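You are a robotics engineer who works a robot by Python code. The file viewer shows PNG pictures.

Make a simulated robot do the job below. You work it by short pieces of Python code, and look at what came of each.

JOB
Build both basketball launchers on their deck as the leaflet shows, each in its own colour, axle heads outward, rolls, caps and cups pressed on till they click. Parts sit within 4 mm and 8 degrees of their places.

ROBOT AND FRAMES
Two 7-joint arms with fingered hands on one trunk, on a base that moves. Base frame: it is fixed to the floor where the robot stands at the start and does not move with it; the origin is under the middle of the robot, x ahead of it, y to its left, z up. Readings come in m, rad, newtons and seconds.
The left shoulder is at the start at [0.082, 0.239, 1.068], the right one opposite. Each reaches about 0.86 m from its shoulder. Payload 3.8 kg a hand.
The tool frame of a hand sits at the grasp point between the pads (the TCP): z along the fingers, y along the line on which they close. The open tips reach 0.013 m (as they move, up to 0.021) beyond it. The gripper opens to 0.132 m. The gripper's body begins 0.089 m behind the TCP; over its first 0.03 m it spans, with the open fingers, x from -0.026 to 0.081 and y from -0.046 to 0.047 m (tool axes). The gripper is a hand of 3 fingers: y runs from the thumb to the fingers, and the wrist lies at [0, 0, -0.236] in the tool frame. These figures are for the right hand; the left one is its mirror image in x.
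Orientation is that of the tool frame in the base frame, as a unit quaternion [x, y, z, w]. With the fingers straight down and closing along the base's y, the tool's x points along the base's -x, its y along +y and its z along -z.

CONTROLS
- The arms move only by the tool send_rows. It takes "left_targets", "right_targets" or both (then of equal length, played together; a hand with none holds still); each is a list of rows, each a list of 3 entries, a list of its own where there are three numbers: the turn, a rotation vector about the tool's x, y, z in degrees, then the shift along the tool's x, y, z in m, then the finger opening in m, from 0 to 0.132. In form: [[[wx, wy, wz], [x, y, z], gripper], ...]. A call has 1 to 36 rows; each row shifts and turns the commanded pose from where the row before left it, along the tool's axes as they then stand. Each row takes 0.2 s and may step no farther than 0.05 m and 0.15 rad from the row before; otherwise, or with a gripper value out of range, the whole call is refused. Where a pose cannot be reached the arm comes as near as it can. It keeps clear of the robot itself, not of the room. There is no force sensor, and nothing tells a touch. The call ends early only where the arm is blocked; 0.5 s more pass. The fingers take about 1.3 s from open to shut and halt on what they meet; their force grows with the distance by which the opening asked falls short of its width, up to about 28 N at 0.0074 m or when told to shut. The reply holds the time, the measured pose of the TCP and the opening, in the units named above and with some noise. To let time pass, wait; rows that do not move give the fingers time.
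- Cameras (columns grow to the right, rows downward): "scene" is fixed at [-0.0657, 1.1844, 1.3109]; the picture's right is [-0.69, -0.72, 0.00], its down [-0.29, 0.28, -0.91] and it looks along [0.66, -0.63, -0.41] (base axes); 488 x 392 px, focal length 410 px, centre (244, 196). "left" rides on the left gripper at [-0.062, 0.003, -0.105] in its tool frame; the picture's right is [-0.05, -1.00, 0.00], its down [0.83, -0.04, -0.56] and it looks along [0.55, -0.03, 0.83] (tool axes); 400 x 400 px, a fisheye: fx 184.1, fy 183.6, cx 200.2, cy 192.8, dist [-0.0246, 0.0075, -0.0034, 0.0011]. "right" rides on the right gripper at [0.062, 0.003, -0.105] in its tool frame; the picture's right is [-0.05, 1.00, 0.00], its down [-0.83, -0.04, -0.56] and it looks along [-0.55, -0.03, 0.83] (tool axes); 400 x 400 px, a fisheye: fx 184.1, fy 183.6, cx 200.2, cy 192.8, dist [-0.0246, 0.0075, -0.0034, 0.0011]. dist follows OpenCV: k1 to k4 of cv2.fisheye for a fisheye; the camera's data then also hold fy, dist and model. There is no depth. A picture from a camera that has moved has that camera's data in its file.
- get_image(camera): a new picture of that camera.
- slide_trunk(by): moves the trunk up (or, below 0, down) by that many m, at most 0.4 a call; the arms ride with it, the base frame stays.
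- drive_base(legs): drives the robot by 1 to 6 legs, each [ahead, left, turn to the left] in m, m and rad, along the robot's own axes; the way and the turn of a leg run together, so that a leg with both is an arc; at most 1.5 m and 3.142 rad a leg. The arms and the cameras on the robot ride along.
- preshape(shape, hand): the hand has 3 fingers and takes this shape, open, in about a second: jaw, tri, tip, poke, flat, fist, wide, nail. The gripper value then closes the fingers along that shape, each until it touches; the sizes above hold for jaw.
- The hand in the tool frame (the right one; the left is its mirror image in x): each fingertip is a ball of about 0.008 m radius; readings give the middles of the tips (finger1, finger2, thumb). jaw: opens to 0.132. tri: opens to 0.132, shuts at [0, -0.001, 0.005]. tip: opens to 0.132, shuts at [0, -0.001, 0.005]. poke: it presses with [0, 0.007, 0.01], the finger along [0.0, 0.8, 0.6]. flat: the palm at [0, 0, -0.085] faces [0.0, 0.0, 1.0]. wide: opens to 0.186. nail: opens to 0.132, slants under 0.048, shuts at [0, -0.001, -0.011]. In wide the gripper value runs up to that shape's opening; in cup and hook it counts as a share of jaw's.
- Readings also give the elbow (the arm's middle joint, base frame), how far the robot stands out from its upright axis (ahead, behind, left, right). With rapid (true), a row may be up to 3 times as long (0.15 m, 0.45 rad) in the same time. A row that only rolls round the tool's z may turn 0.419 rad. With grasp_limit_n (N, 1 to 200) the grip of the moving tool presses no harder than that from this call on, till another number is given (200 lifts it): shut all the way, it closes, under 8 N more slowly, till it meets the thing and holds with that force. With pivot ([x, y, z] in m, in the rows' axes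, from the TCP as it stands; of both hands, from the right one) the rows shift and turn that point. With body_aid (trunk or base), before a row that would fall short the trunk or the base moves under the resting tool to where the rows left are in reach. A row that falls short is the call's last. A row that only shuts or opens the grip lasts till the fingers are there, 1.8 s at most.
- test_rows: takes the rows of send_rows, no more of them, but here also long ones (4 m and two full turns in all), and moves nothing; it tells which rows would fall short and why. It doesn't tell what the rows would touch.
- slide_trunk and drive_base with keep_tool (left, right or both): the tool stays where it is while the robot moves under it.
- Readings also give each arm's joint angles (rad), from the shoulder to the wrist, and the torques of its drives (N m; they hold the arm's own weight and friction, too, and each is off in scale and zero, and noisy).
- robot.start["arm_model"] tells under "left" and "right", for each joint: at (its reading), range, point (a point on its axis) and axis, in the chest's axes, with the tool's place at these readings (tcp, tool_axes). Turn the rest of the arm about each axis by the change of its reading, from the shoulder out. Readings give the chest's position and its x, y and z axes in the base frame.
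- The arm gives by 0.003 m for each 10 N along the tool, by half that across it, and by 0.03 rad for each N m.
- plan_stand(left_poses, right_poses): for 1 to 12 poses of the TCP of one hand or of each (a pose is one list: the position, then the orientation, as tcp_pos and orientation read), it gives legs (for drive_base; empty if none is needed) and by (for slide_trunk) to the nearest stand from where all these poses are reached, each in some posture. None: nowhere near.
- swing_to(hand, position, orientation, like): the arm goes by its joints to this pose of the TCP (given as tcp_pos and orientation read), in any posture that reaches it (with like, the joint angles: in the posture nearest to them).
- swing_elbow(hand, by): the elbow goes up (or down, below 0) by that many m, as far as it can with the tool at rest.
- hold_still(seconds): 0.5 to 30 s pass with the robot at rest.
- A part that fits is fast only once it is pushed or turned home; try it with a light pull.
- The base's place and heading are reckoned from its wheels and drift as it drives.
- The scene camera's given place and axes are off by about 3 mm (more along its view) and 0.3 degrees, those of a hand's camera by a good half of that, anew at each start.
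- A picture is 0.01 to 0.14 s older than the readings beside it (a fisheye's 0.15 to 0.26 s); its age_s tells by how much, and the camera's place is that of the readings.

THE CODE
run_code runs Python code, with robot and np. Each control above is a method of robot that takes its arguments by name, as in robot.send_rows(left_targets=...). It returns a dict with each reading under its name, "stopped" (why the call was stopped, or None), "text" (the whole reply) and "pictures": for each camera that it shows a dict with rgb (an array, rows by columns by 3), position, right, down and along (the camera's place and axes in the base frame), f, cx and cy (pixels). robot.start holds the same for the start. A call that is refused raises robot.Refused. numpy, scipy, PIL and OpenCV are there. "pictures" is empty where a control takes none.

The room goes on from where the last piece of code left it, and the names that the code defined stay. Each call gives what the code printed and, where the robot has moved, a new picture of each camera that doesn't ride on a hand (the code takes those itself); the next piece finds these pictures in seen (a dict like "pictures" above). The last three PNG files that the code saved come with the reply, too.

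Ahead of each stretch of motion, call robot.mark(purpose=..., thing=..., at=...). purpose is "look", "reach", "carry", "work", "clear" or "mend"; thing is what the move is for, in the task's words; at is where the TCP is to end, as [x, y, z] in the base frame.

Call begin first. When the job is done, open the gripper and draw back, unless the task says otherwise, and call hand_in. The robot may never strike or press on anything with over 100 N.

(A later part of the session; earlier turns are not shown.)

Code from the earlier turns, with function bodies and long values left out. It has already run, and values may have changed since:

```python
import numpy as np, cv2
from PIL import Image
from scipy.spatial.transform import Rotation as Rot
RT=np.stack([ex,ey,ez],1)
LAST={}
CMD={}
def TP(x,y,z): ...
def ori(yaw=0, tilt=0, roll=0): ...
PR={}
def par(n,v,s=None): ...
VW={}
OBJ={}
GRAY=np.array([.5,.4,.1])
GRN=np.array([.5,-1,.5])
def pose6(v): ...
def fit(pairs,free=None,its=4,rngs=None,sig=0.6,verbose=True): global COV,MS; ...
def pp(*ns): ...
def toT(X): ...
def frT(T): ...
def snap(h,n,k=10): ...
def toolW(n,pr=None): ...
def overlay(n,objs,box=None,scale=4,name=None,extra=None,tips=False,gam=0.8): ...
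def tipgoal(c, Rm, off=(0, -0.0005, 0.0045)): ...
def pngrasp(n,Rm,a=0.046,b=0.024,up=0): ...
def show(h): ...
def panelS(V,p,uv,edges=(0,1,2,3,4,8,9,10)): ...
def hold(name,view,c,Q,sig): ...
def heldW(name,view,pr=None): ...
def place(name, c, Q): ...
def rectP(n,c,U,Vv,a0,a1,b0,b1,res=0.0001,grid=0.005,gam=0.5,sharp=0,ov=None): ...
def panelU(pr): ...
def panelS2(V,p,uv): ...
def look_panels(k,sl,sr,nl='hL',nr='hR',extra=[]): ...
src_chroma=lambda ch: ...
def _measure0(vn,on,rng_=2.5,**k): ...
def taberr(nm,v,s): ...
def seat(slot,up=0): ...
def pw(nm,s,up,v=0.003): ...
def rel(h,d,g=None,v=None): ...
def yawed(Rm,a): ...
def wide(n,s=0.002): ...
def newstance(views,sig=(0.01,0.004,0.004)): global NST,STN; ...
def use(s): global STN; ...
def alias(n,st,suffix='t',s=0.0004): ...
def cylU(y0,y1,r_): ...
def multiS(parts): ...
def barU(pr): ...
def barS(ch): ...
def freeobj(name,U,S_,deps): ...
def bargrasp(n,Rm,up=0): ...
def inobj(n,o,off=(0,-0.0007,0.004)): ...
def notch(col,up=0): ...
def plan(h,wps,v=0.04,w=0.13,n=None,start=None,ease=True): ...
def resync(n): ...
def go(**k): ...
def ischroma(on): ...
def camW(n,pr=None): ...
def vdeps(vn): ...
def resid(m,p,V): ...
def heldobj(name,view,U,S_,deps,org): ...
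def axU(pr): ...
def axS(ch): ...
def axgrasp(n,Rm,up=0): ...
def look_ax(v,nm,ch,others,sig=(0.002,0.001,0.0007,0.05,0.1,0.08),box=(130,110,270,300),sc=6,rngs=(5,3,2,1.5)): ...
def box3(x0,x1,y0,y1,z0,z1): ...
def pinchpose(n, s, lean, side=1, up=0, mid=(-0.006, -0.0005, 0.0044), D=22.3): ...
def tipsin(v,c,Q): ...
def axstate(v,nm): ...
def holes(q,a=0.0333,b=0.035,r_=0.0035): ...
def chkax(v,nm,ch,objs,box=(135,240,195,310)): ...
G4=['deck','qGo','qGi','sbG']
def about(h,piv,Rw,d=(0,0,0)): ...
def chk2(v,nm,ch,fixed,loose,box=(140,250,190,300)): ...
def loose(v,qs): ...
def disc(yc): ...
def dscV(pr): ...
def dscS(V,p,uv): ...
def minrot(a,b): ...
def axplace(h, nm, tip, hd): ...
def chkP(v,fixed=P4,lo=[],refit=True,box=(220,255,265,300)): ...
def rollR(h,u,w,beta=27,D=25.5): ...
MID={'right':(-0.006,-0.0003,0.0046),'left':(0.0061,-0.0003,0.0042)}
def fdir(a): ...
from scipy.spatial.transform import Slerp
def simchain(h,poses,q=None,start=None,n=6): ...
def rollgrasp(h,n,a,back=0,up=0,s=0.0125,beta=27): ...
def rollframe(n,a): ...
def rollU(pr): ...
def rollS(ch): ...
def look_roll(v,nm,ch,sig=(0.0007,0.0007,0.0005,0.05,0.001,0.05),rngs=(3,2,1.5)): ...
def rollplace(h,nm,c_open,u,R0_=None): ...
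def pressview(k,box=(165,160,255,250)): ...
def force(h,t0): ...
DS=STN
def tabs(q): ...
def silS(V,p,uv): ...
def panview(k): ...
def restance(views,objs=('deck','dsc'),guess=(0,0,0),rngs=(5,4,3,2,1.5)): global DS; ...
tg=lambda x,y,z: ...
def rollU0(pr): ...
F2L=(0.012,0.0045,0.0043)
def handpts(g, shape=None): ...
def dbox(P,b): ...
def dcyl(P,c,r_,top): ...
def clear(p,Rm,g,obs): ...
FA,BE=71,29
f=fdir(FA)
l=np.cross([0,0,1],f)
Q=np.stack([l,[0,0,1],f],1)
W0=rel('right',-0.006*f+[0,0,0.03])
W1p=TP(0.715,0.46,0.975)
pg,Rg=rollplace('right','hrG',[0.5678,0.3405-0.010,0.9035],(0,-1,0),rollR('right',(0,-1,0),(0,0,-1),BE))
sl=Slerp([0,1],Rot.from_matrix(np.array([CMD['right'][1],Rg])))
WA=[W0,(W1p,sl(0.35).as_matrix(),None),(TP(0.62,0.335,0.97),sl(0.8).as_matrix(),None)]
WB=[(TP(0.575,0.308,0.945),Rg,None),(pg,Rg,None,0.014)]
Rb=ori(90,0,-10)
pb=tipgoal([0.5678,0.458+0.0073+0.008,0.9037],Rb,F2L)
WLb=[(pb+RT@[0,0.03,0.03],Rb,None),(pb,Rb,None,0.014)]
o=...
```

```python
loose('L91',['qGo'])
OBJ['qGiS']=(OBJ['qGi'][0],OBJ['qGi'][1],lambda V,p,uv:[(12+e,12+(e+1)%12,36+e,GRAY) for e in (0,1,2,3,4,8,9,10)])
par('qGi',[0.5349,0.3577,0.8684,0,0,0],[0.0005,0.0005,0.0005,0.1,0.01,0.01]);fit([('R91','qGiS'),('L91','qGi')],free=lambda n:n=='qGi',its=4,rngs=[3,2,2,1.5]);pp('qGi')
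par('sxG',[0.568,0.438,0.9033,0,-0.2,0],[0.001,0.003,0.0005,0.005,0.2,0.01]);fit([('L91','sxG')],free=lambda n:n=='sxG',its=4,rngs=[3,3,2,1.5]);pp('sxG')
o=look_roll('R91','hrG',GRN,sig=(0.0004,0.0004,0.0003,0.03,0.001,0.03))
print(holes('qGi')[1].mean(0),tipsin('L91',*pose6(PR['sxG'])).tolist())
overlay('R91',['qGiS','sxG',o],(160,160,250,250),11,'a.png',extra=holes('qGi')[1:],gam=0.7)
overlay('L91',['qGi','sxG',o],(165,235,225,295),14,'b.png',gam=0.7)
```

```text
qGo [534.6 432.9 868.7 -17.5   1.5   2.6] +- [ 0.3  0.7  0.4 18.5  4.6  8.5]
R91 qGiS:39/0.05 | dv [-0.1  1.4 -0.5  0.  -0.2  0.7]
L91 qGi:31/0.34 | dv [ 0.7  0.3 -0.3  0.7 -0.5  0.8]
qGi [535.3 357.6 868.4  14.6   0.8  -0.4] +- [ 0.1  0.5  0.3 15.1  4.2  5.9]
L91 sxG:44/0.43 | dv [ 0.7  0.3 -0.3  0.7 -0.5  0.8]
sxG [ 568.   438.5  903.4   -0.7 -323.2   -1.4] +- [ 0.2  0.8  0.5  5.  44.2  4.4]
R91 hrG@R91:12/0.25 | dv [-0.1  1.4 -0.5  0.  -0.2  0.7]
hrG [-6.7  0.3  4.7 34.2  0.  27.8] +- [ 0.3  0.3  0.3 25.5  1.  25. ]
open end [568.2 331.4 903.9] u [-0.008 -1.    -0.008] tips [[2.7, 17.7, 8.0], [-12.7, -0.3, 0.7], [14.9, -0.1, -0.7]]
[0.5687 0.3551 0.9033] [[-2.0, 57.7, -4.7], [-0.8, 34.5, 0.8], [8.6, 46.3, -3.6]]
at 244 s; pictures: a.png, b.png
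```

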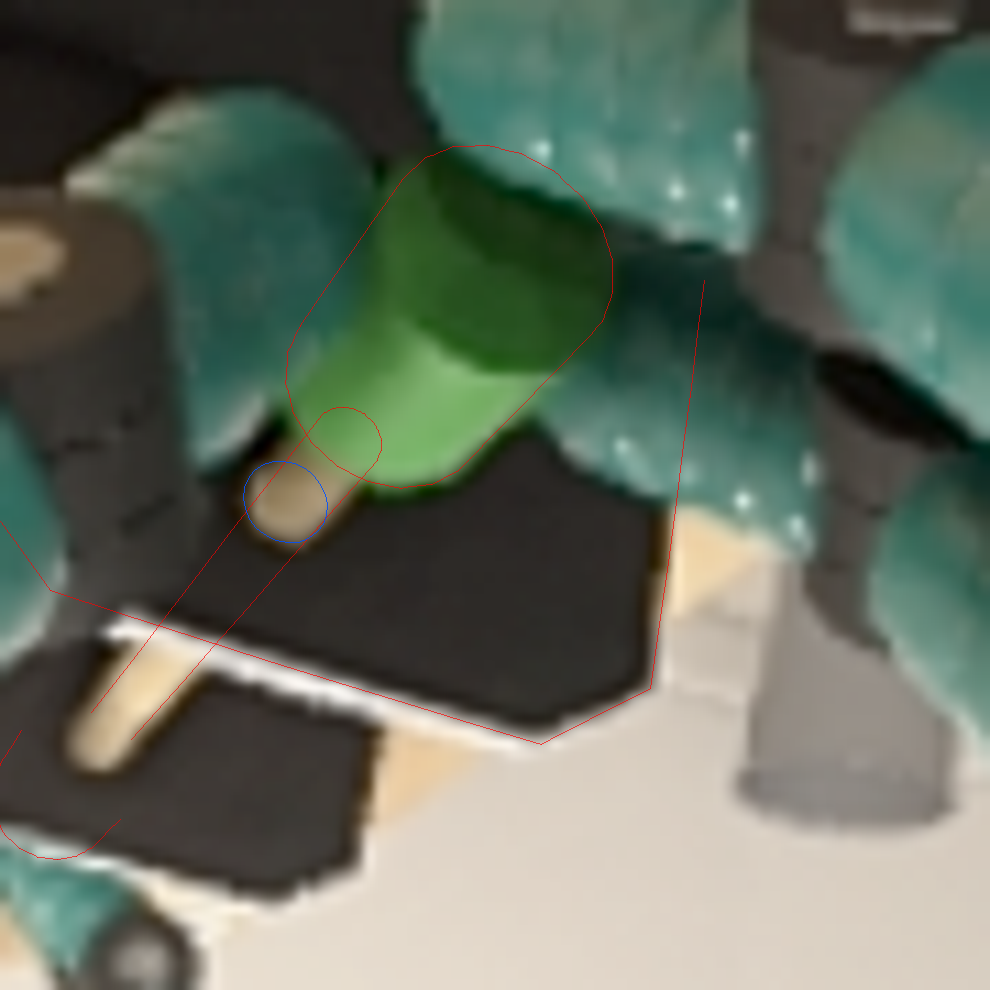

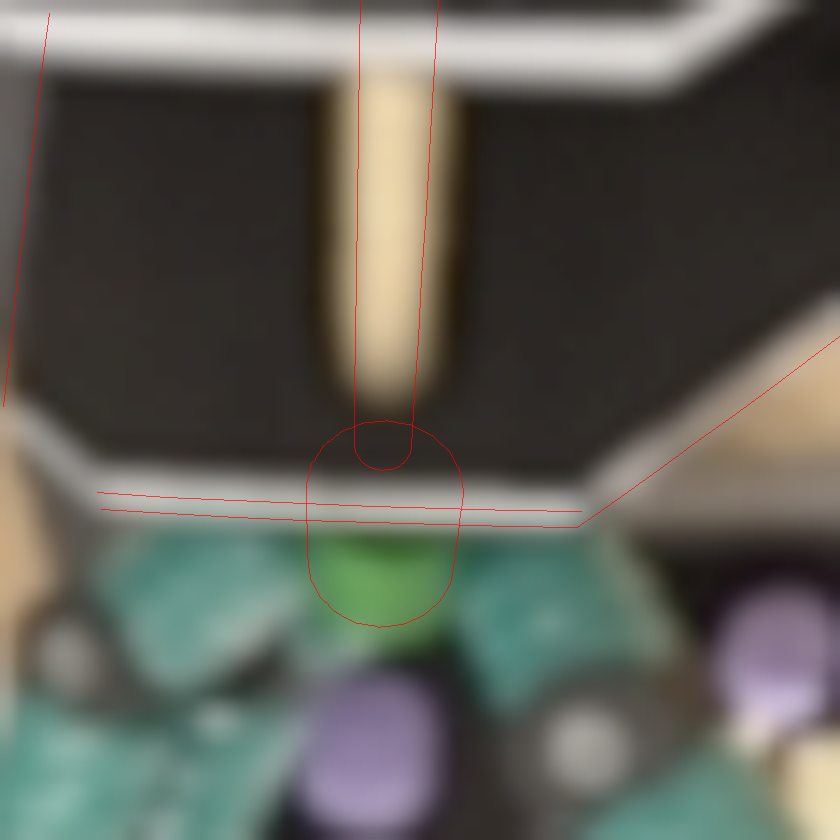

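```python
resync('R91');resync('L91')
robot.mark(purpose='work',thing='green roll pressed on the axle',at=(CMD['right'][0]+RT@[0,0.023,0]).tolist())
r=go(left=[rel('left',(0.0005,-0.0075,0))],right=[rel('right',(-0.0003,0.005,-0.0005))],n=3,rest=0,quiet=True)
tq0={h:np.array(LAST[h+'_joint torques']) for h in('left','right')}
r=go(right=[rel('right',(0,0.0095,0))],n=4,rest=2,quiet=True)
def gv(k,held=True):
    vl,vr='L%d'%k,'R%d'%k;snap('left',vl);snap('right',vr)
    for v in(vl,vr): fit([(v,x) for x in('deck','dsc')],free=lambda n:n=='v_'+v,its=4,rngs=[4,3,2,1.5])
    loose(vl,['qGo']);par('qGi',PR['qGi'],[0.0005,0.0005,0.002,0.1,0.02,0.01]);fit([(vr,'qGiS'),(vl,'qGi')],free=lambda n:n=='qGi',its=4,rngs=[3,2,2,1.5],verbose=False);pp('qGi')
    par('sxG',PR['sxG'],[0.001,0.003,0.0005,0.005,0.2,0.01]);fit([(vl,'sxG')],free=lambda n:n=='sxG',its=4,rngs=[4,3,2,1.5],verbose=False);pp('sxG')
    if held:
        o=heldobj('hrG',vr,rollU,rollS(GRN),['droll'],np.zeros(3));c,Q=heldW('hrG',vr,PR);oe=c-0.0125*Q[:,1];print('open end',np.round(oe*1000,1),'depth',round((oe[1]-PR['sxG'][1]+0.0969)*1000,1))
    else:
        o='srG';par(o,PR[o],[0.001,0.004,0.0004,0.005,0.0001,0.005]);fit([(vr,o)],free=lambda n:n==o,its=4,rngs=[3,3,2,1.5],verbose=False);pp(o);print('span',PR['sxG'][1]-PR[o][1])
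    for v in(vl,vr):
        tp,Rm=toolW(v);print(v,np.round(tp*1000,1),np.round((tp+VW[v]['p']['tips']@Rm.T)*1000,1).tolist())
    for h in tq0: force(h,tq0[h])
    overlay(vr,['qGiS','sxG',o],(140,140,260,260),8,'a.png',gam=0.7);overlay(vl,['qGo','qGi','sxG','deck'],(130,150,280,300),6,'b.png',gam=0.7)
gv(92)
```

```text
resync right [571.4 311.5 905.2] d [0.2 0.7 0.1] [-0.18 -0.   -0.16]
resync left [571.3 485.4 905.8] d [-1.  -0.5 -0.1] [ 0.07 -0.29 -0.14]
L92 deck:30/0.14 dsc:18/0.34 | dv [ 0.6  0.4 -0.3  0.4 -0.5  1. ]
R92 deck:78/0.09 dsc:26/0.20 | dv [ 0.4  0.1 -0.5 -0.2 -0.5  1.4]
qGo [534.6 432.8 868.7  -9.1   0.9   1.1] +- [ 0.3  0.7  0.5 18.9  4.6  8.4]
qGi [535.5 357.5 868.9  22.1   9.2  -4.3] +- [ 0.2  0.5  0.4 16.8  5.3  5.9]
sxG [ 568.1  438.7  903.4   -1.4 -247.7    2.3] +- [ 0.3  0.7  0.5  5.  47.1  5. ]
open end [568.2 344.9 903.9] depth 3.1
L92 [571.6 478.5 905.3] [[568.0, 489.3, 897.8], [567.4, 466.1, 903.4], [577.7, 477.9, 902.2]]
R92 [571.4 325.  905.2] [[570.7, 314.8, 895.6], [555.5, 332.8, 903.1], [583.1, 332.4, 904.5]]
left F [ 0.  -0.3 -0.4] Jy [-0.11  0.42 -0.05 -0.15 -0.08  0.22 -0.  ] res [-0.29  0.46  0.06  0.12  0.01 -0.05 -0.06]
right F [0.4 0.2 0.5] Jy [ 0.12 -0.41 -0.03  0.1   0.05 -0.2  -0.  ] res [ 0.66 -0.15  0.21 -1.15  0.17  0.02 -0.06]
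at 247 s; pictures: scene, a.png, b.png
```

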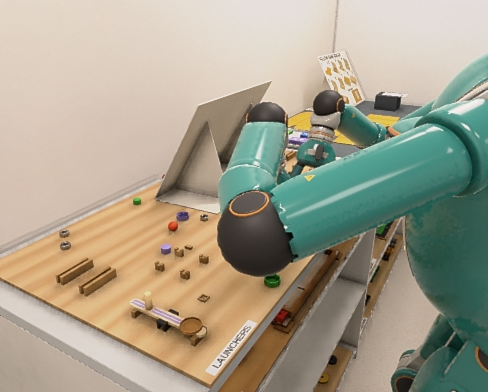

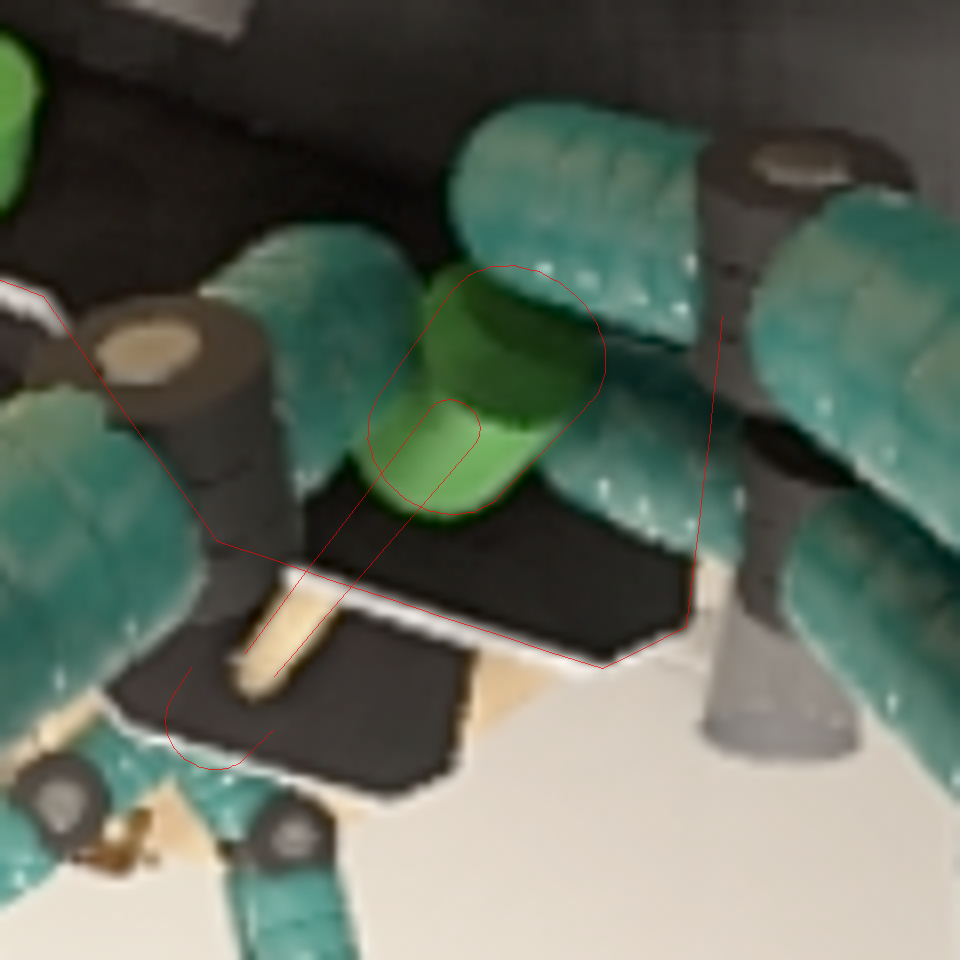

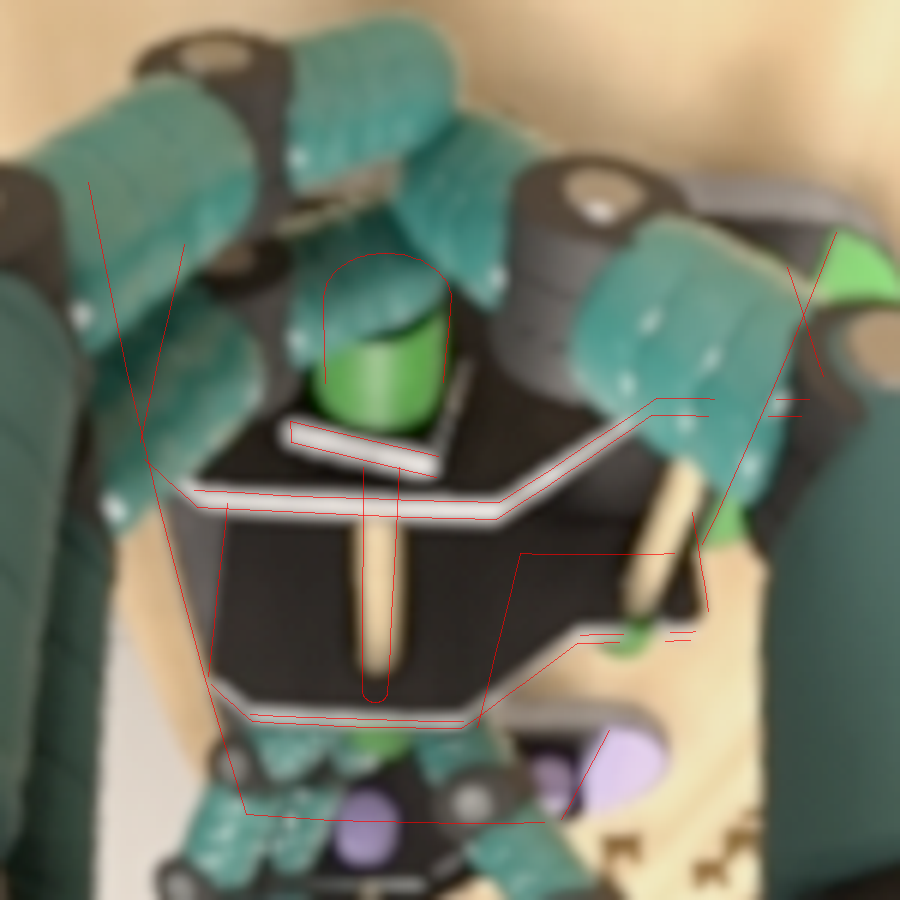

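```python
r=go(right=[rel('right',(0.0005,0.001,-0.0004)),rel('right',(0.0005,0.0068,-0.0004))],left=[rel('left',(0,-0.0012,0))],n=4,rest=2,quiet=True)
gv(93)
```

```text
L93 deck:23/0.21 dsc:20/0.26 | dv [ 0.5  0.2 -0.6  0.8 -0.3  1.4]
R93 deck:73/0.09 dsc:27/0.26 | dv [-0.   0.3 -0.4 -0.2  0.   1.7]
qGo [534.5 432.8 868.7 -12.7   0.3   1.1] +- [ 0.3  0.7  0.5 18.9  4.6  8.5]
qGi [535.5 357.5 868.6  26.9   4.3  -7.1] +- [ 0.2  0.5  0.4 14.9  5.1  5.6]
sxG [ 567.7  438.1  903.5   -2.1 -204.2    8. ] +- [ 0.3  0.7  0.5  5.  45.2  5.1]
open end [568.4 352.2 904. ] depth 11.0
L93 [571.7 478.1 905.5] [[568.1, 488.9, 897.9], [567.5, 465.7, 903.5], [577.9, 477.5, 902.3]]
R93 [571.6 332.4 905.3] [[571.2, 321.9, 894.8], [555.6, 340.1, 903.2], [583.3, 339.5, 904.2]]
left F [ 0.1 -0.1 -0.2] Jy [-0.11  0.42 -0.05 -0.15 -0.08  0.22 -0.  ] res [-0.45  0.34  0.18  0.16 -0.   -0.04 -0.02]
right F [-0.   0.3 -1.1] Jy [ 0.12 -0.41 -0.03  0.1   0.05 -0.2  -0.  ] res [-0.03  0.24  0.17 -0.44  0.09 -0.04 -0.06]
at 249 s; pictures: scene, a.png, b.png
```

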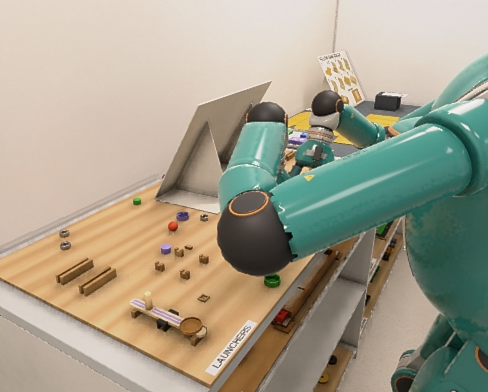

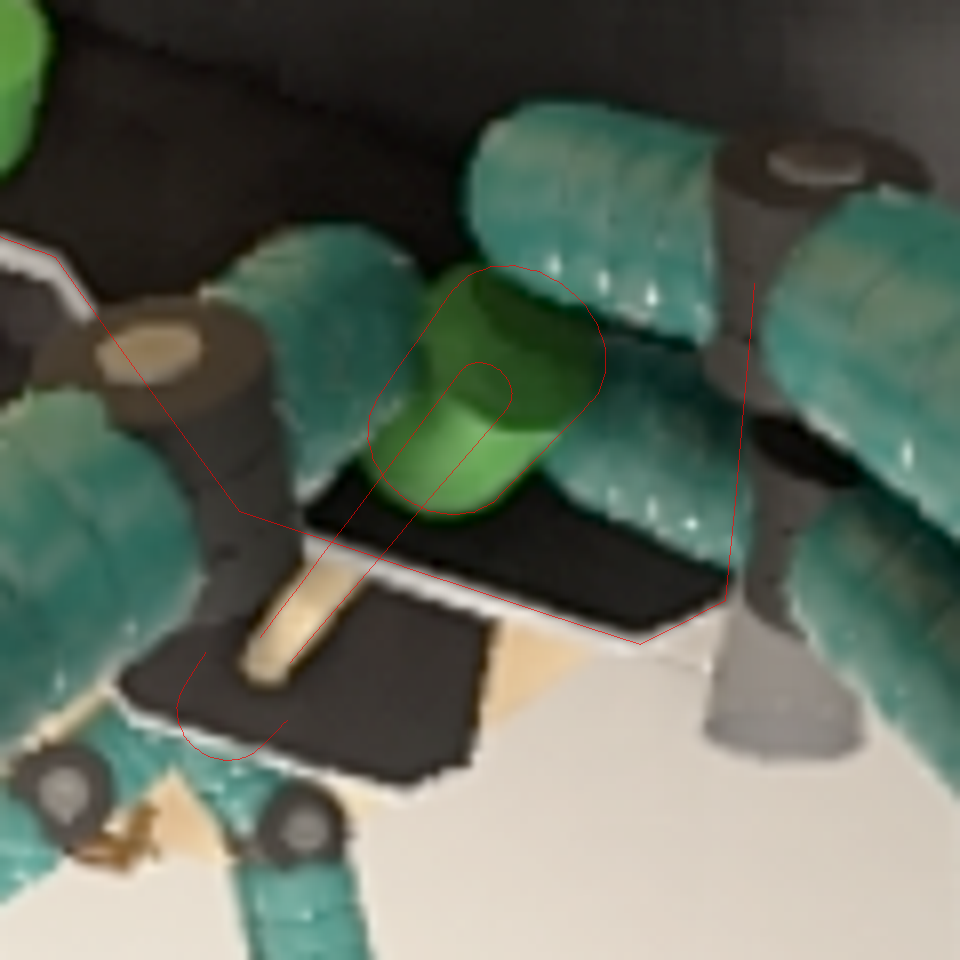

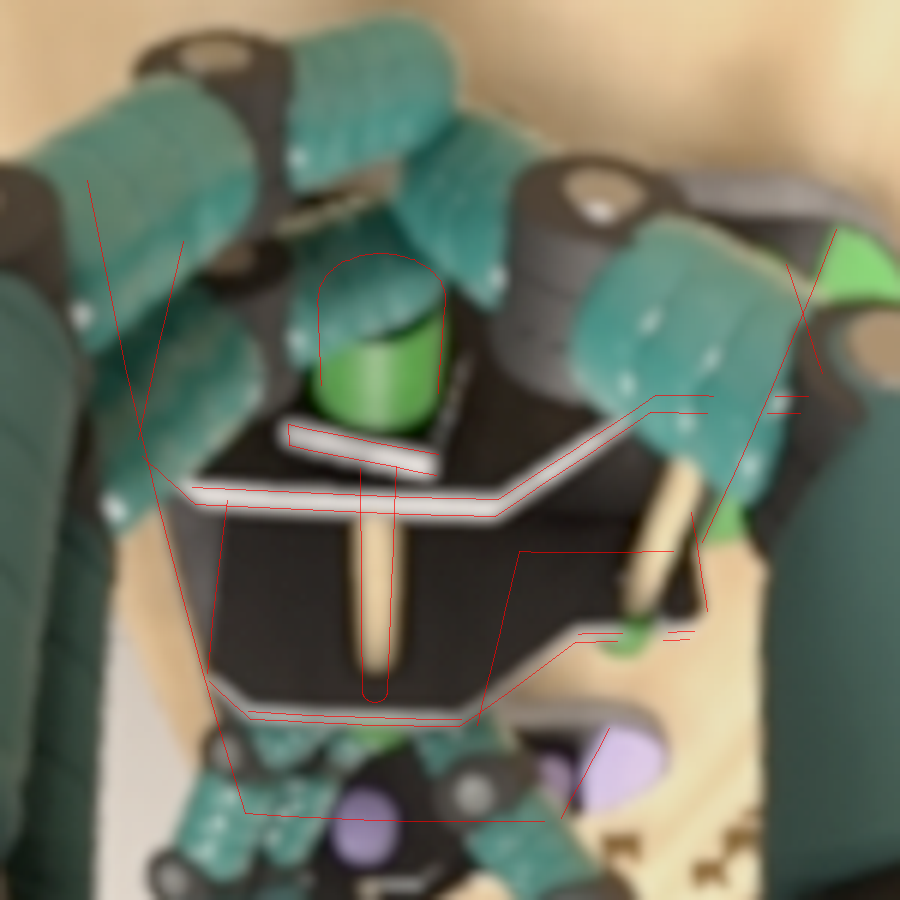

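```python
resync('R93')
Rp=ori(90,0,15);F2R=(-0.012,0.0048,0.0045)
pg=tipgoal([0.5686,0.3319-0.0073-0.004,0.9037],Rp,F2R);print(toT(pg)-toT(CMD['right'][0]))
r=go(grip={'right':0.018},rest=0,quiet=True)
Rh=Slerp([0,1],Rot.from_matrix(np.array([CMD['right'][1],Rp])))
r=go(right=[(CMD['right'][0]+RT@[0,-0.018,0.001],Rh(0.3).as_matrix(),0.017),(pg+RT@[0,-0.004,0],Rp,0.002),(pg,Rp,0.0)],v=0.01,rest=3,quiet=True)
par('srG',[0.5686,0.3522,0.9035,0,0,np.pi],0.001);freeobj('srG',rollU0,rollS(GRN),['droll'])
tq0={h:np.array(LAST[h+'_joint torques']) for h in('left','right')}
gv(94,False)
```

```text
resync right [571.6 332.4 905.3] d [ 0.  -0.4  0.9] [0.05 0.01 0.07]
[ 0.0018 -0.0245 -0.0003]
L94 deck:36/0.16 dsc:21/0.26 | dv [ 0.6  0.3 -0.7  1.1 -0.3  1.9]
R94 deck:96/0.14 dsc:22/0.84 | dv [-0.1  1.2  0.   2.   0.5  0.5]
qGo [534.5 432.7 868.7 -16.5  -0.7  -2. ] +- [ 0.3  0.7  0.5 18.8  4.6  8.4]
qGi [535.4 357.6 868.8   6.2   1.8  -3.9] +- [ 0.2  0.5  0.4 14.5  7.6  7.7]
sxG [ 567.6  437.8  903.6   -2.7 -197.9    8. ] +- [ 0.3  0.7  0.5  5.  43.5  4.9]
srG [ 568.9  352.3  903.5   -0.     0.  3141.8] +- [0.2 0.8 0.4 5.  0.1 5. ]
span 0.08556421028289507
L94 [571.8 478.2 905.8] [[568.1, 489.0, 898.3], [567.6, 465.8, 903.9], [577.9, 477.7, 902.7]]
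R94 [574.1 307.8 903.9] [[570.0, 298.0, 896.5], [571.6, 321.3, 901.6], [579.8, 308.6, 901.2]]
left F [0. 0. 0.] Jy [-0.11  0.42 -0.05 -0.15 -0.08  0.22 -0.  ] res [0. 0. 0. 0. 0. 0. 0.]
right F [0. 0. 0.] Jy [ 0.12 -0.42  0.05  0.1   0.03 -0.23 -0.  ] res [0. 0. 0. 0. 0. 0. 0.]
at 253 s; pictures: scene, a.png, b.png
```

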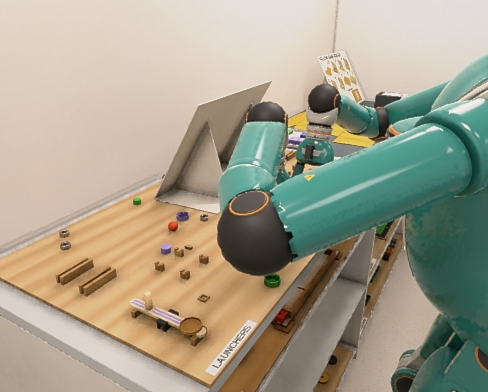

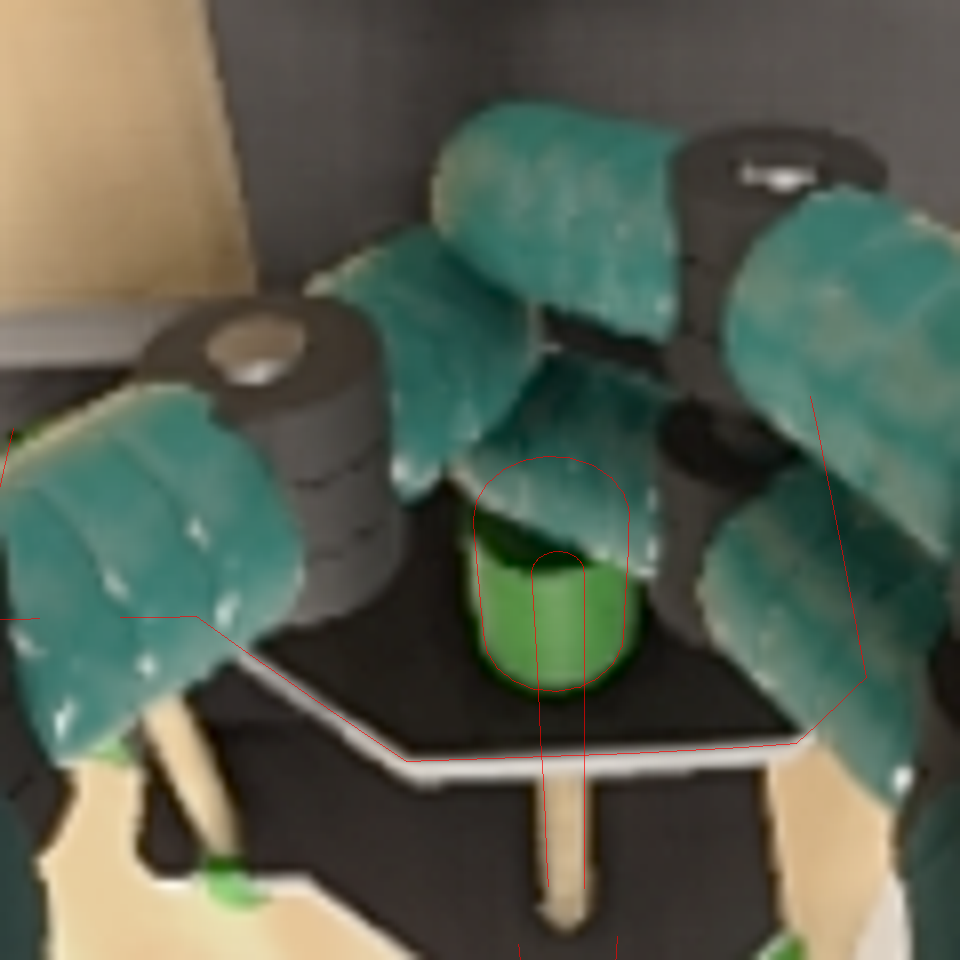

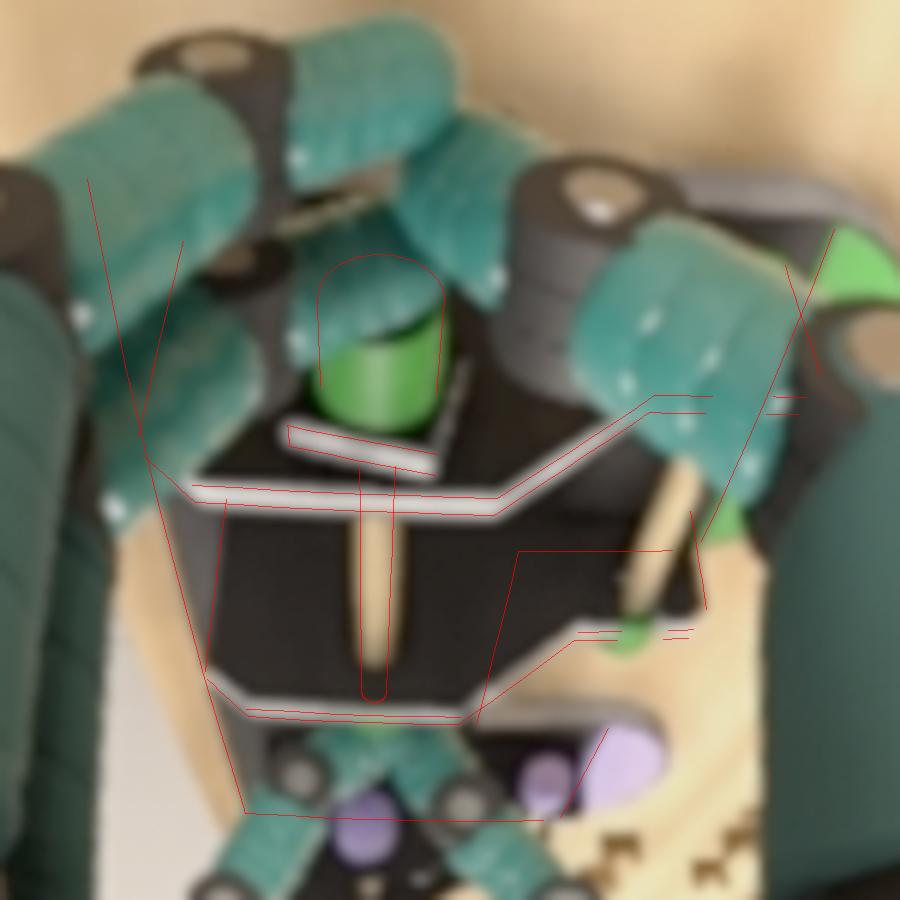

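```python
r=go(right=[rel('right',(-0.0008,0.003,0.0012)),rel('right',(-0.0008,0.0078,0.0012))],left=[rel('left',(0,-0.0032,0))],n=5,rest=2,quiet=True)
gv(95,False)
F=force('right',tq0['right'])
if abs(PR['qGi'][2]-0.8686)<0.001 and 1.5<F[1]<9:
    d=(19-F[1])/1.3/2*0.001
    r=go(right=[rel('right',(0,d,0))],left=[rel('left',(0,-d,0))],n=5,rest=2,quiet=True)
    gv(96,False)
```

```text
L95 deck:40/0.22 dsc:21/0.30 | dv [ 0.4  0.1 -0.6  0.6 -0.1  1.4]
R95 deck:78/0.13 dsc:22/0.73 | dv [ 0.1  1.  -0.4  0.4 -0.1  1.3]
qGo [534.5 432.7 868.8 -15.1  -0.9  -4. ] +- [ 0.3  0.7  0.5 18.8  4.6  8.1]
qGi [535.5 357.5 868.5  -3.6   3.8  -6.9] +- [ 0.2  0.5  0.4 14.3  8.3  6.7]
sxG [ 568.   436.6  903.8   -3.3 -208.6    9. ] +- [ 0.3  0.7  0.5  5.  41.7  5.8]
srG [ 569.3  354.8  903.6    0.     0.  3141.9] +- [0.3 0.8 0.4 5.  0.1 5. ]
span 0.0817537325562851
L95 [571.6 475.1 905.8] [[567.9, 485.8, 898.3], [567.4, 462.7, 903.9], [577.7, 474.5, 902.7]]
R95 [573.1 315.3 905.4] [[569.0, 305.4, 898.0], [570.6, 328.7, 903.1], [578.8, 316.1, 902.7]]
left F [-0.  -3.  -1.1] Jy [-0.11  0.42 -0.05 -0.15 -0.08  0.22 -0.  ] res [-0.07 -0.25  0.08  0.07 -0.02  0.03 -0.  ]
right F [-0.1  2.  -0. ] Jy [ 0.12 -0.42  0.05  0.1   0.03 -0.23 -0.  ] res [ 0.06 -0.11 -0.13  0.26 -0.05  0.02  0.01]
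right F [-0.1  2.  -0. ] Jy [ 0.12 -0.42  0.05  0.1   0.03 -0.23 -0.  ] res [ 0.06 -0.11 -0.13  0.26 -0.05  0.02  0.01]
L96 deck:36/0.19 dsc:22/0.30 | dv [-0.3 -0.2 -0.7  0.7  0.6  0.2]
R96 deck:88/0.13 dsc:22/0.76 | dv [-0.8  0.6 -1.  -0.5  0.6  1.7]
qGo [534.5 432.7 868.7 -34.9  -1.6  -7.1] +- [ 0.3  0.7  0.5 18.1  4.7  8.3]
qGi [535.5 357.5 868.6  -6.1   7.8  -6.7] +- [ 0.2  0.5  0.4 14.3  8.3  6.8]
sxG [ 567.8  437.2  903.8   -4.  -216.8    9.6] +- [ 0.4  0.7  0.5  5.  39.8  5.9]
srG [ 569.4  354.6  903.6    0.     0.  3142. ] +- [0.3 0.8 0.4 5.  0.1 5. ]
span 0.08252739130472381
L96 [571.  474.6 905.4] [[567.3, 485.4, 897.9], [568.4, 462.9, 903.3], [577.1, 474.1, 902.2]]
R96 [572.4 316.1 904.6] [[568.3, 306.2, 897.5], [570.0, 329.2, 904.0], [578.1, 316.9, 901.9]]
left F [  0.4 -16.5  -1.1] Jy [-0.11  0.42 -0.05 -0.15 -0.08  0.22 -0.  ] res [ 0.32 -0.72 -0.03 -0.15 -0.02  0.08  0.05]
right F [-0.2 16.5 -0.6] Jy [ 0.12 -0.42  0.06  0.1   0.03 -0.23 -0.  ] res [ 0.93 -1.1  -0.47  0.03 -0.09  0.13  0.03]
at 256 s; pictures: scene, a.png, b.png
```

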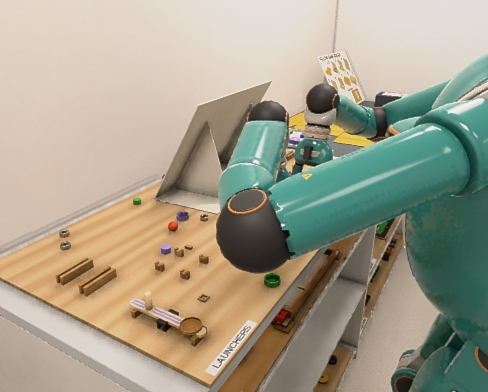

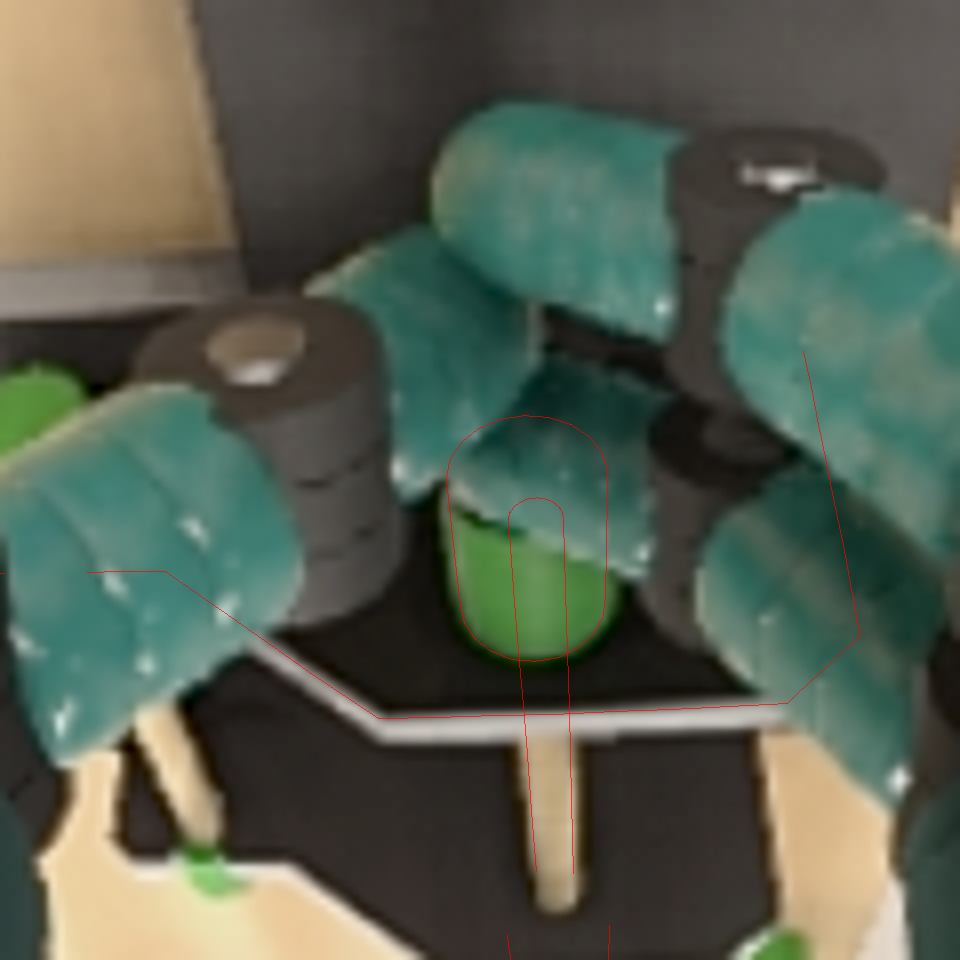

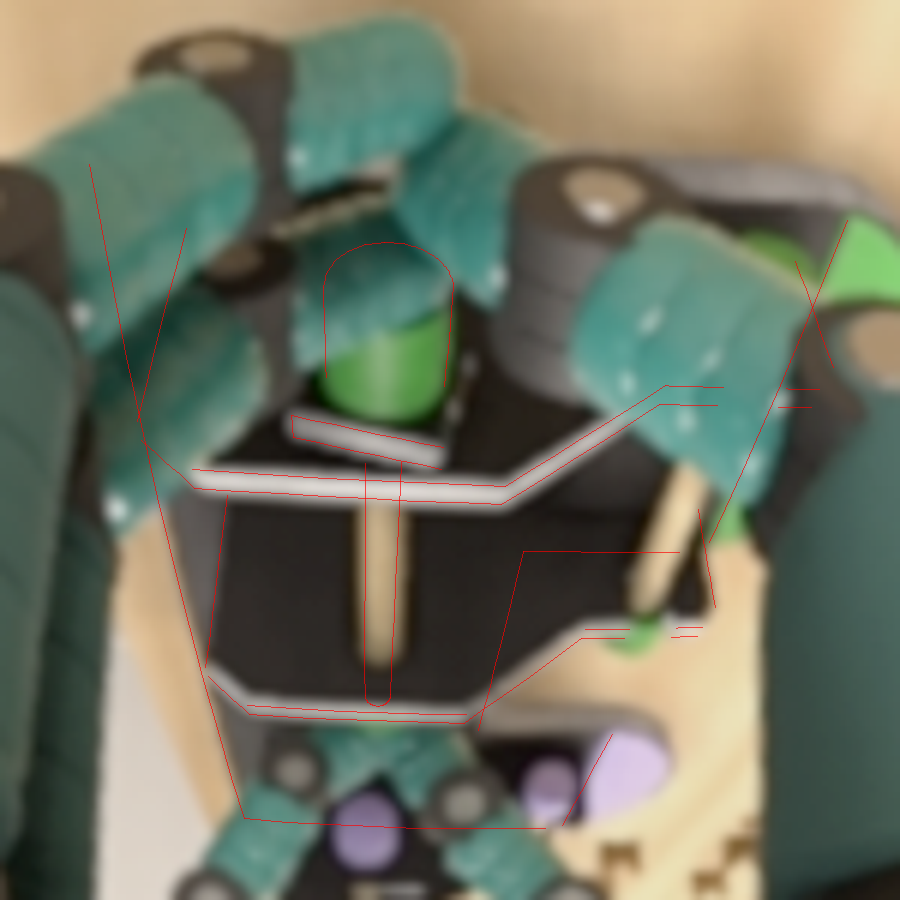

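```python
r=go(right=[rel('right',(0,-0.009,0))],left=[rel('left',(0,0.009,0))],n=4,rest=0,quiet=True)
Rq=rollR('right',(0,-1,0),(0,0,-1),25);pq=tipgoal([0.5688,0.3545-0.0138,0.9045],Rq,MID['right'])
r=go(right=[(CMD['right'][0]+RT@[0,-0.004,0],Slerp([0,1],Rot.from_matrix(np.array([CMD['right'][1],Rq])))(0.6).as_matrix(),0.022),(pq+RT@[0,-0.012,0],Rq,0.023),(pq,Rq,0.023,0.008)],left=[rel('left',(0,0.008,0.002))],v=0.012,rest=2,quiet=True)
gv(97,False)
tp,Rm=toolW('R97');mid=tp+Rm@MID['right'];print(mid)
```

```text
L97 deck:24/0.20 dsc:18/0.20 | dv [-0.1  0.2 -0.4  0.1  0.2 -0. ]
R97 deck:80/0.08 dsc:28/0.29 | dv [-1.2 -0.4 -1.  -1.1  0.1  1.1]
qGo [534.6 432.5 868.9 -12.4  -0.8  -4.5] +- [ 0.3  0.7  0.5 18.9  4.6  8.5]
qGi [535.1 357.5 867.9   0.4  -1.   -7.1] +- [ 0.2  0.5  0.3 13.8  5.1  5.5]
sxG [ 567.6  436.7  904.    -4.6 -253.3    6.9] +- [ 0.3  0.8  0.5  5.  49.4  5.2]
srG [ 567.8  352.2  903.8   -0.3    0.  3142.1] +- [0.3 0.6 0.4 5.  0.1 5. ]
span 0.08450176383568392
L97 [571.6 484.5 908.4] [[567.9, 495.3, 900.9], [567.2, 472.2, 906.9], [577.7, 483.9, 905.3]]
R97 [569.5 333.9 904.9] [[556.7, 319.2, 892.0], [547.3, 337.8, 902.5], [587.9, 344.0, 904.6]]
left F [-0.  -0.3 -1.5] Jy [-0.11  0.42 -0.05 -0.16 -0.09  0.22 -0.  ] res [-0.06 -0.13  0.03  0.18 -0.03  0.02 -0.02]
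right F [-0.1 -0.8  1.6] Jy [ 0.12 -0.42  0.04  0.1   0.03 -0.21 -0.  ] res [-0.17  0.84 -0.24  0.45 -0.02 -0.09 -0.  ]
[0.5672 0.3409 0.9031]
at 259 s; pictures: scene, a.png, b.png
```

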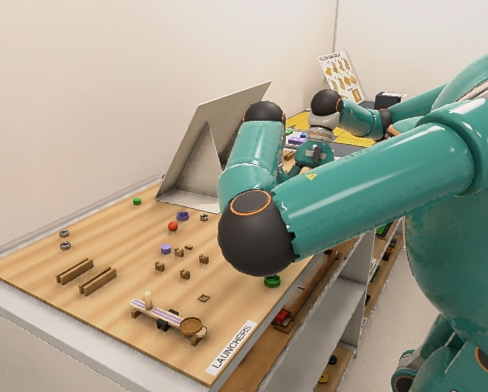

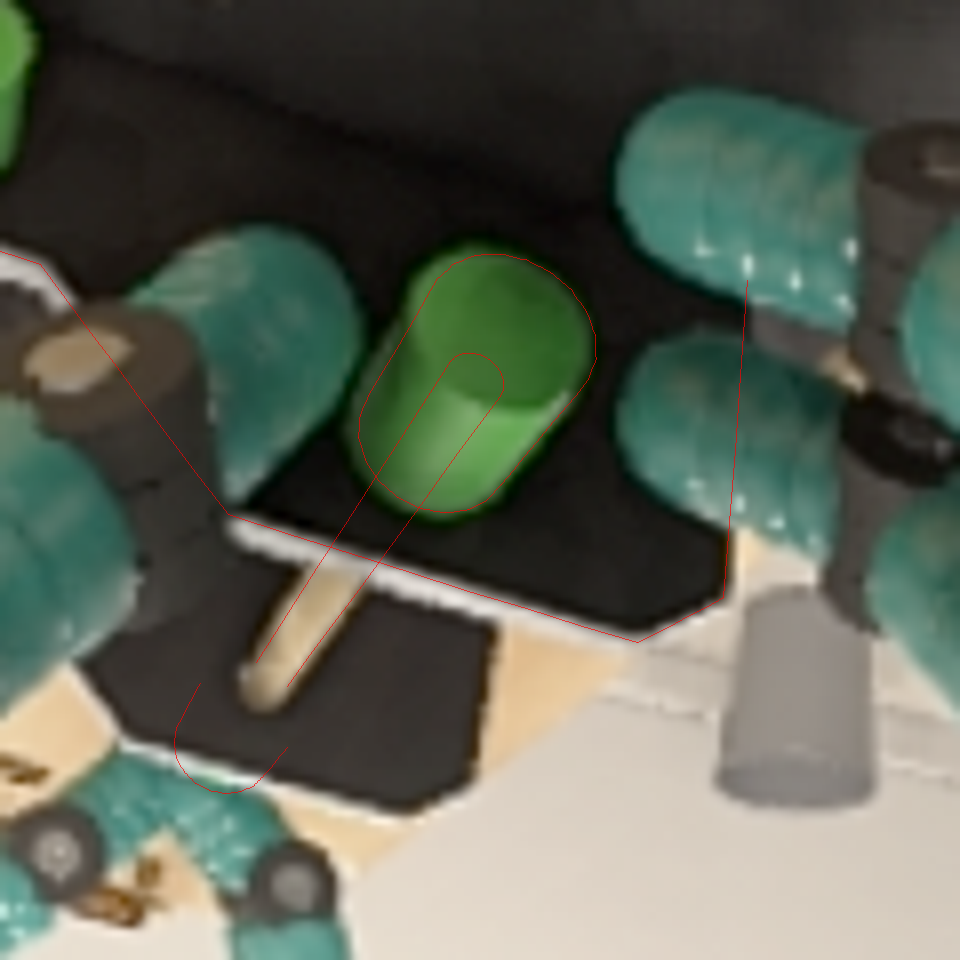

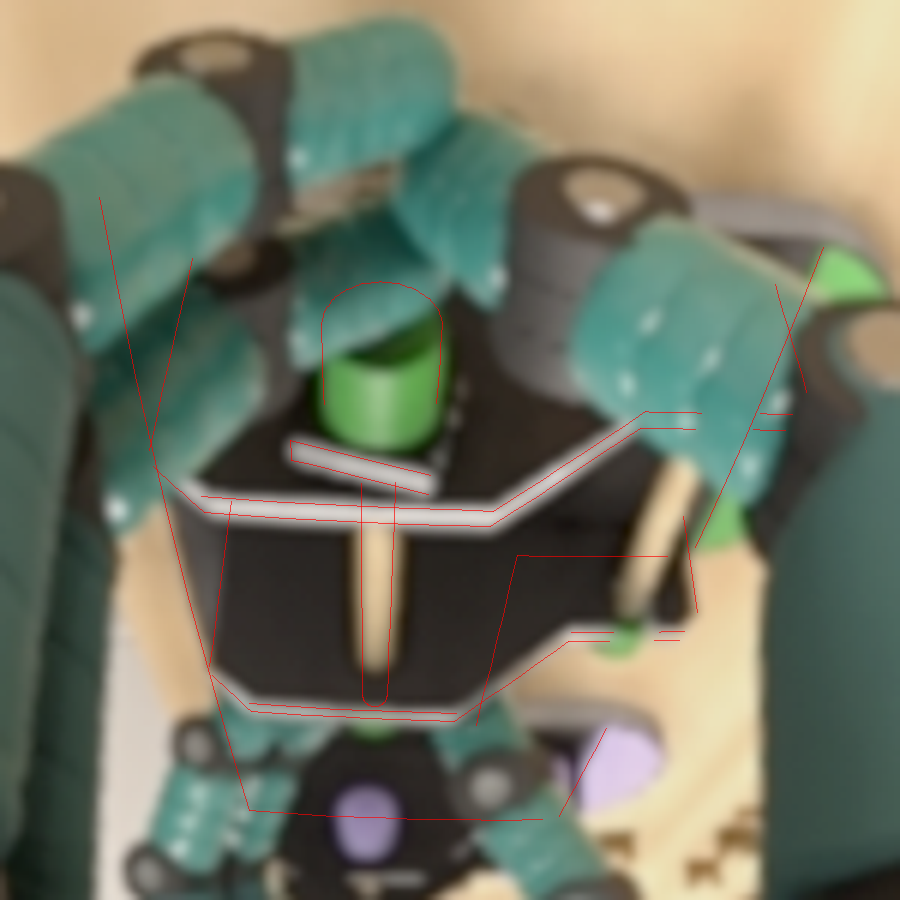

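```python
r=go(right=[rel('right',(0.0013,-0.001,0.0009))],n=2,rest=0,grip={'right':0.007},grasp_limit_n=4,quiet=True)
r=go(grip={'right':0.007},rest=1,quiet=True)
r=go(right=[rel('right',(0,-0.0065,0))],n=3,rest=2,quiet=True)
snap('left','L98');snap('right','R98')
ims=[np.array(overlay(v,[],(140,170,270,300),5)) for v in('L97','L98')];Image.fromarray(np.hstack(ims)).save('a.png')
ims=[np.array(overlay(v,[],(110,120,270,280),4)) for v in('R97','R98')];Image.fromarray(np.hstack(ims)).save('b.png')
PR['v_L98'][:]=PR['v_L97'];par('sxG',PR['sxG']-[0,0.006,0,0,0,0],[0.001,0.004,0.0005,0.005,0.2,0.01]);fit([('L98','sxG')],free=lambda n:n=='sxG',its=4,rngs=[3,3,2,1.5]);pp('sxG')
```

```text
L98 sxG:44/0.60 | dv [-0.1  0.2 -0.4  0.1  0.2 -0. ]
sxG [ 569.   429.3  904.1   -5.1 -325.2    3.2] +- [ 0.3  0.8  0.5  5.  47.2  5.9]
at 262 s; pictures: scene, a.png, b.png
```

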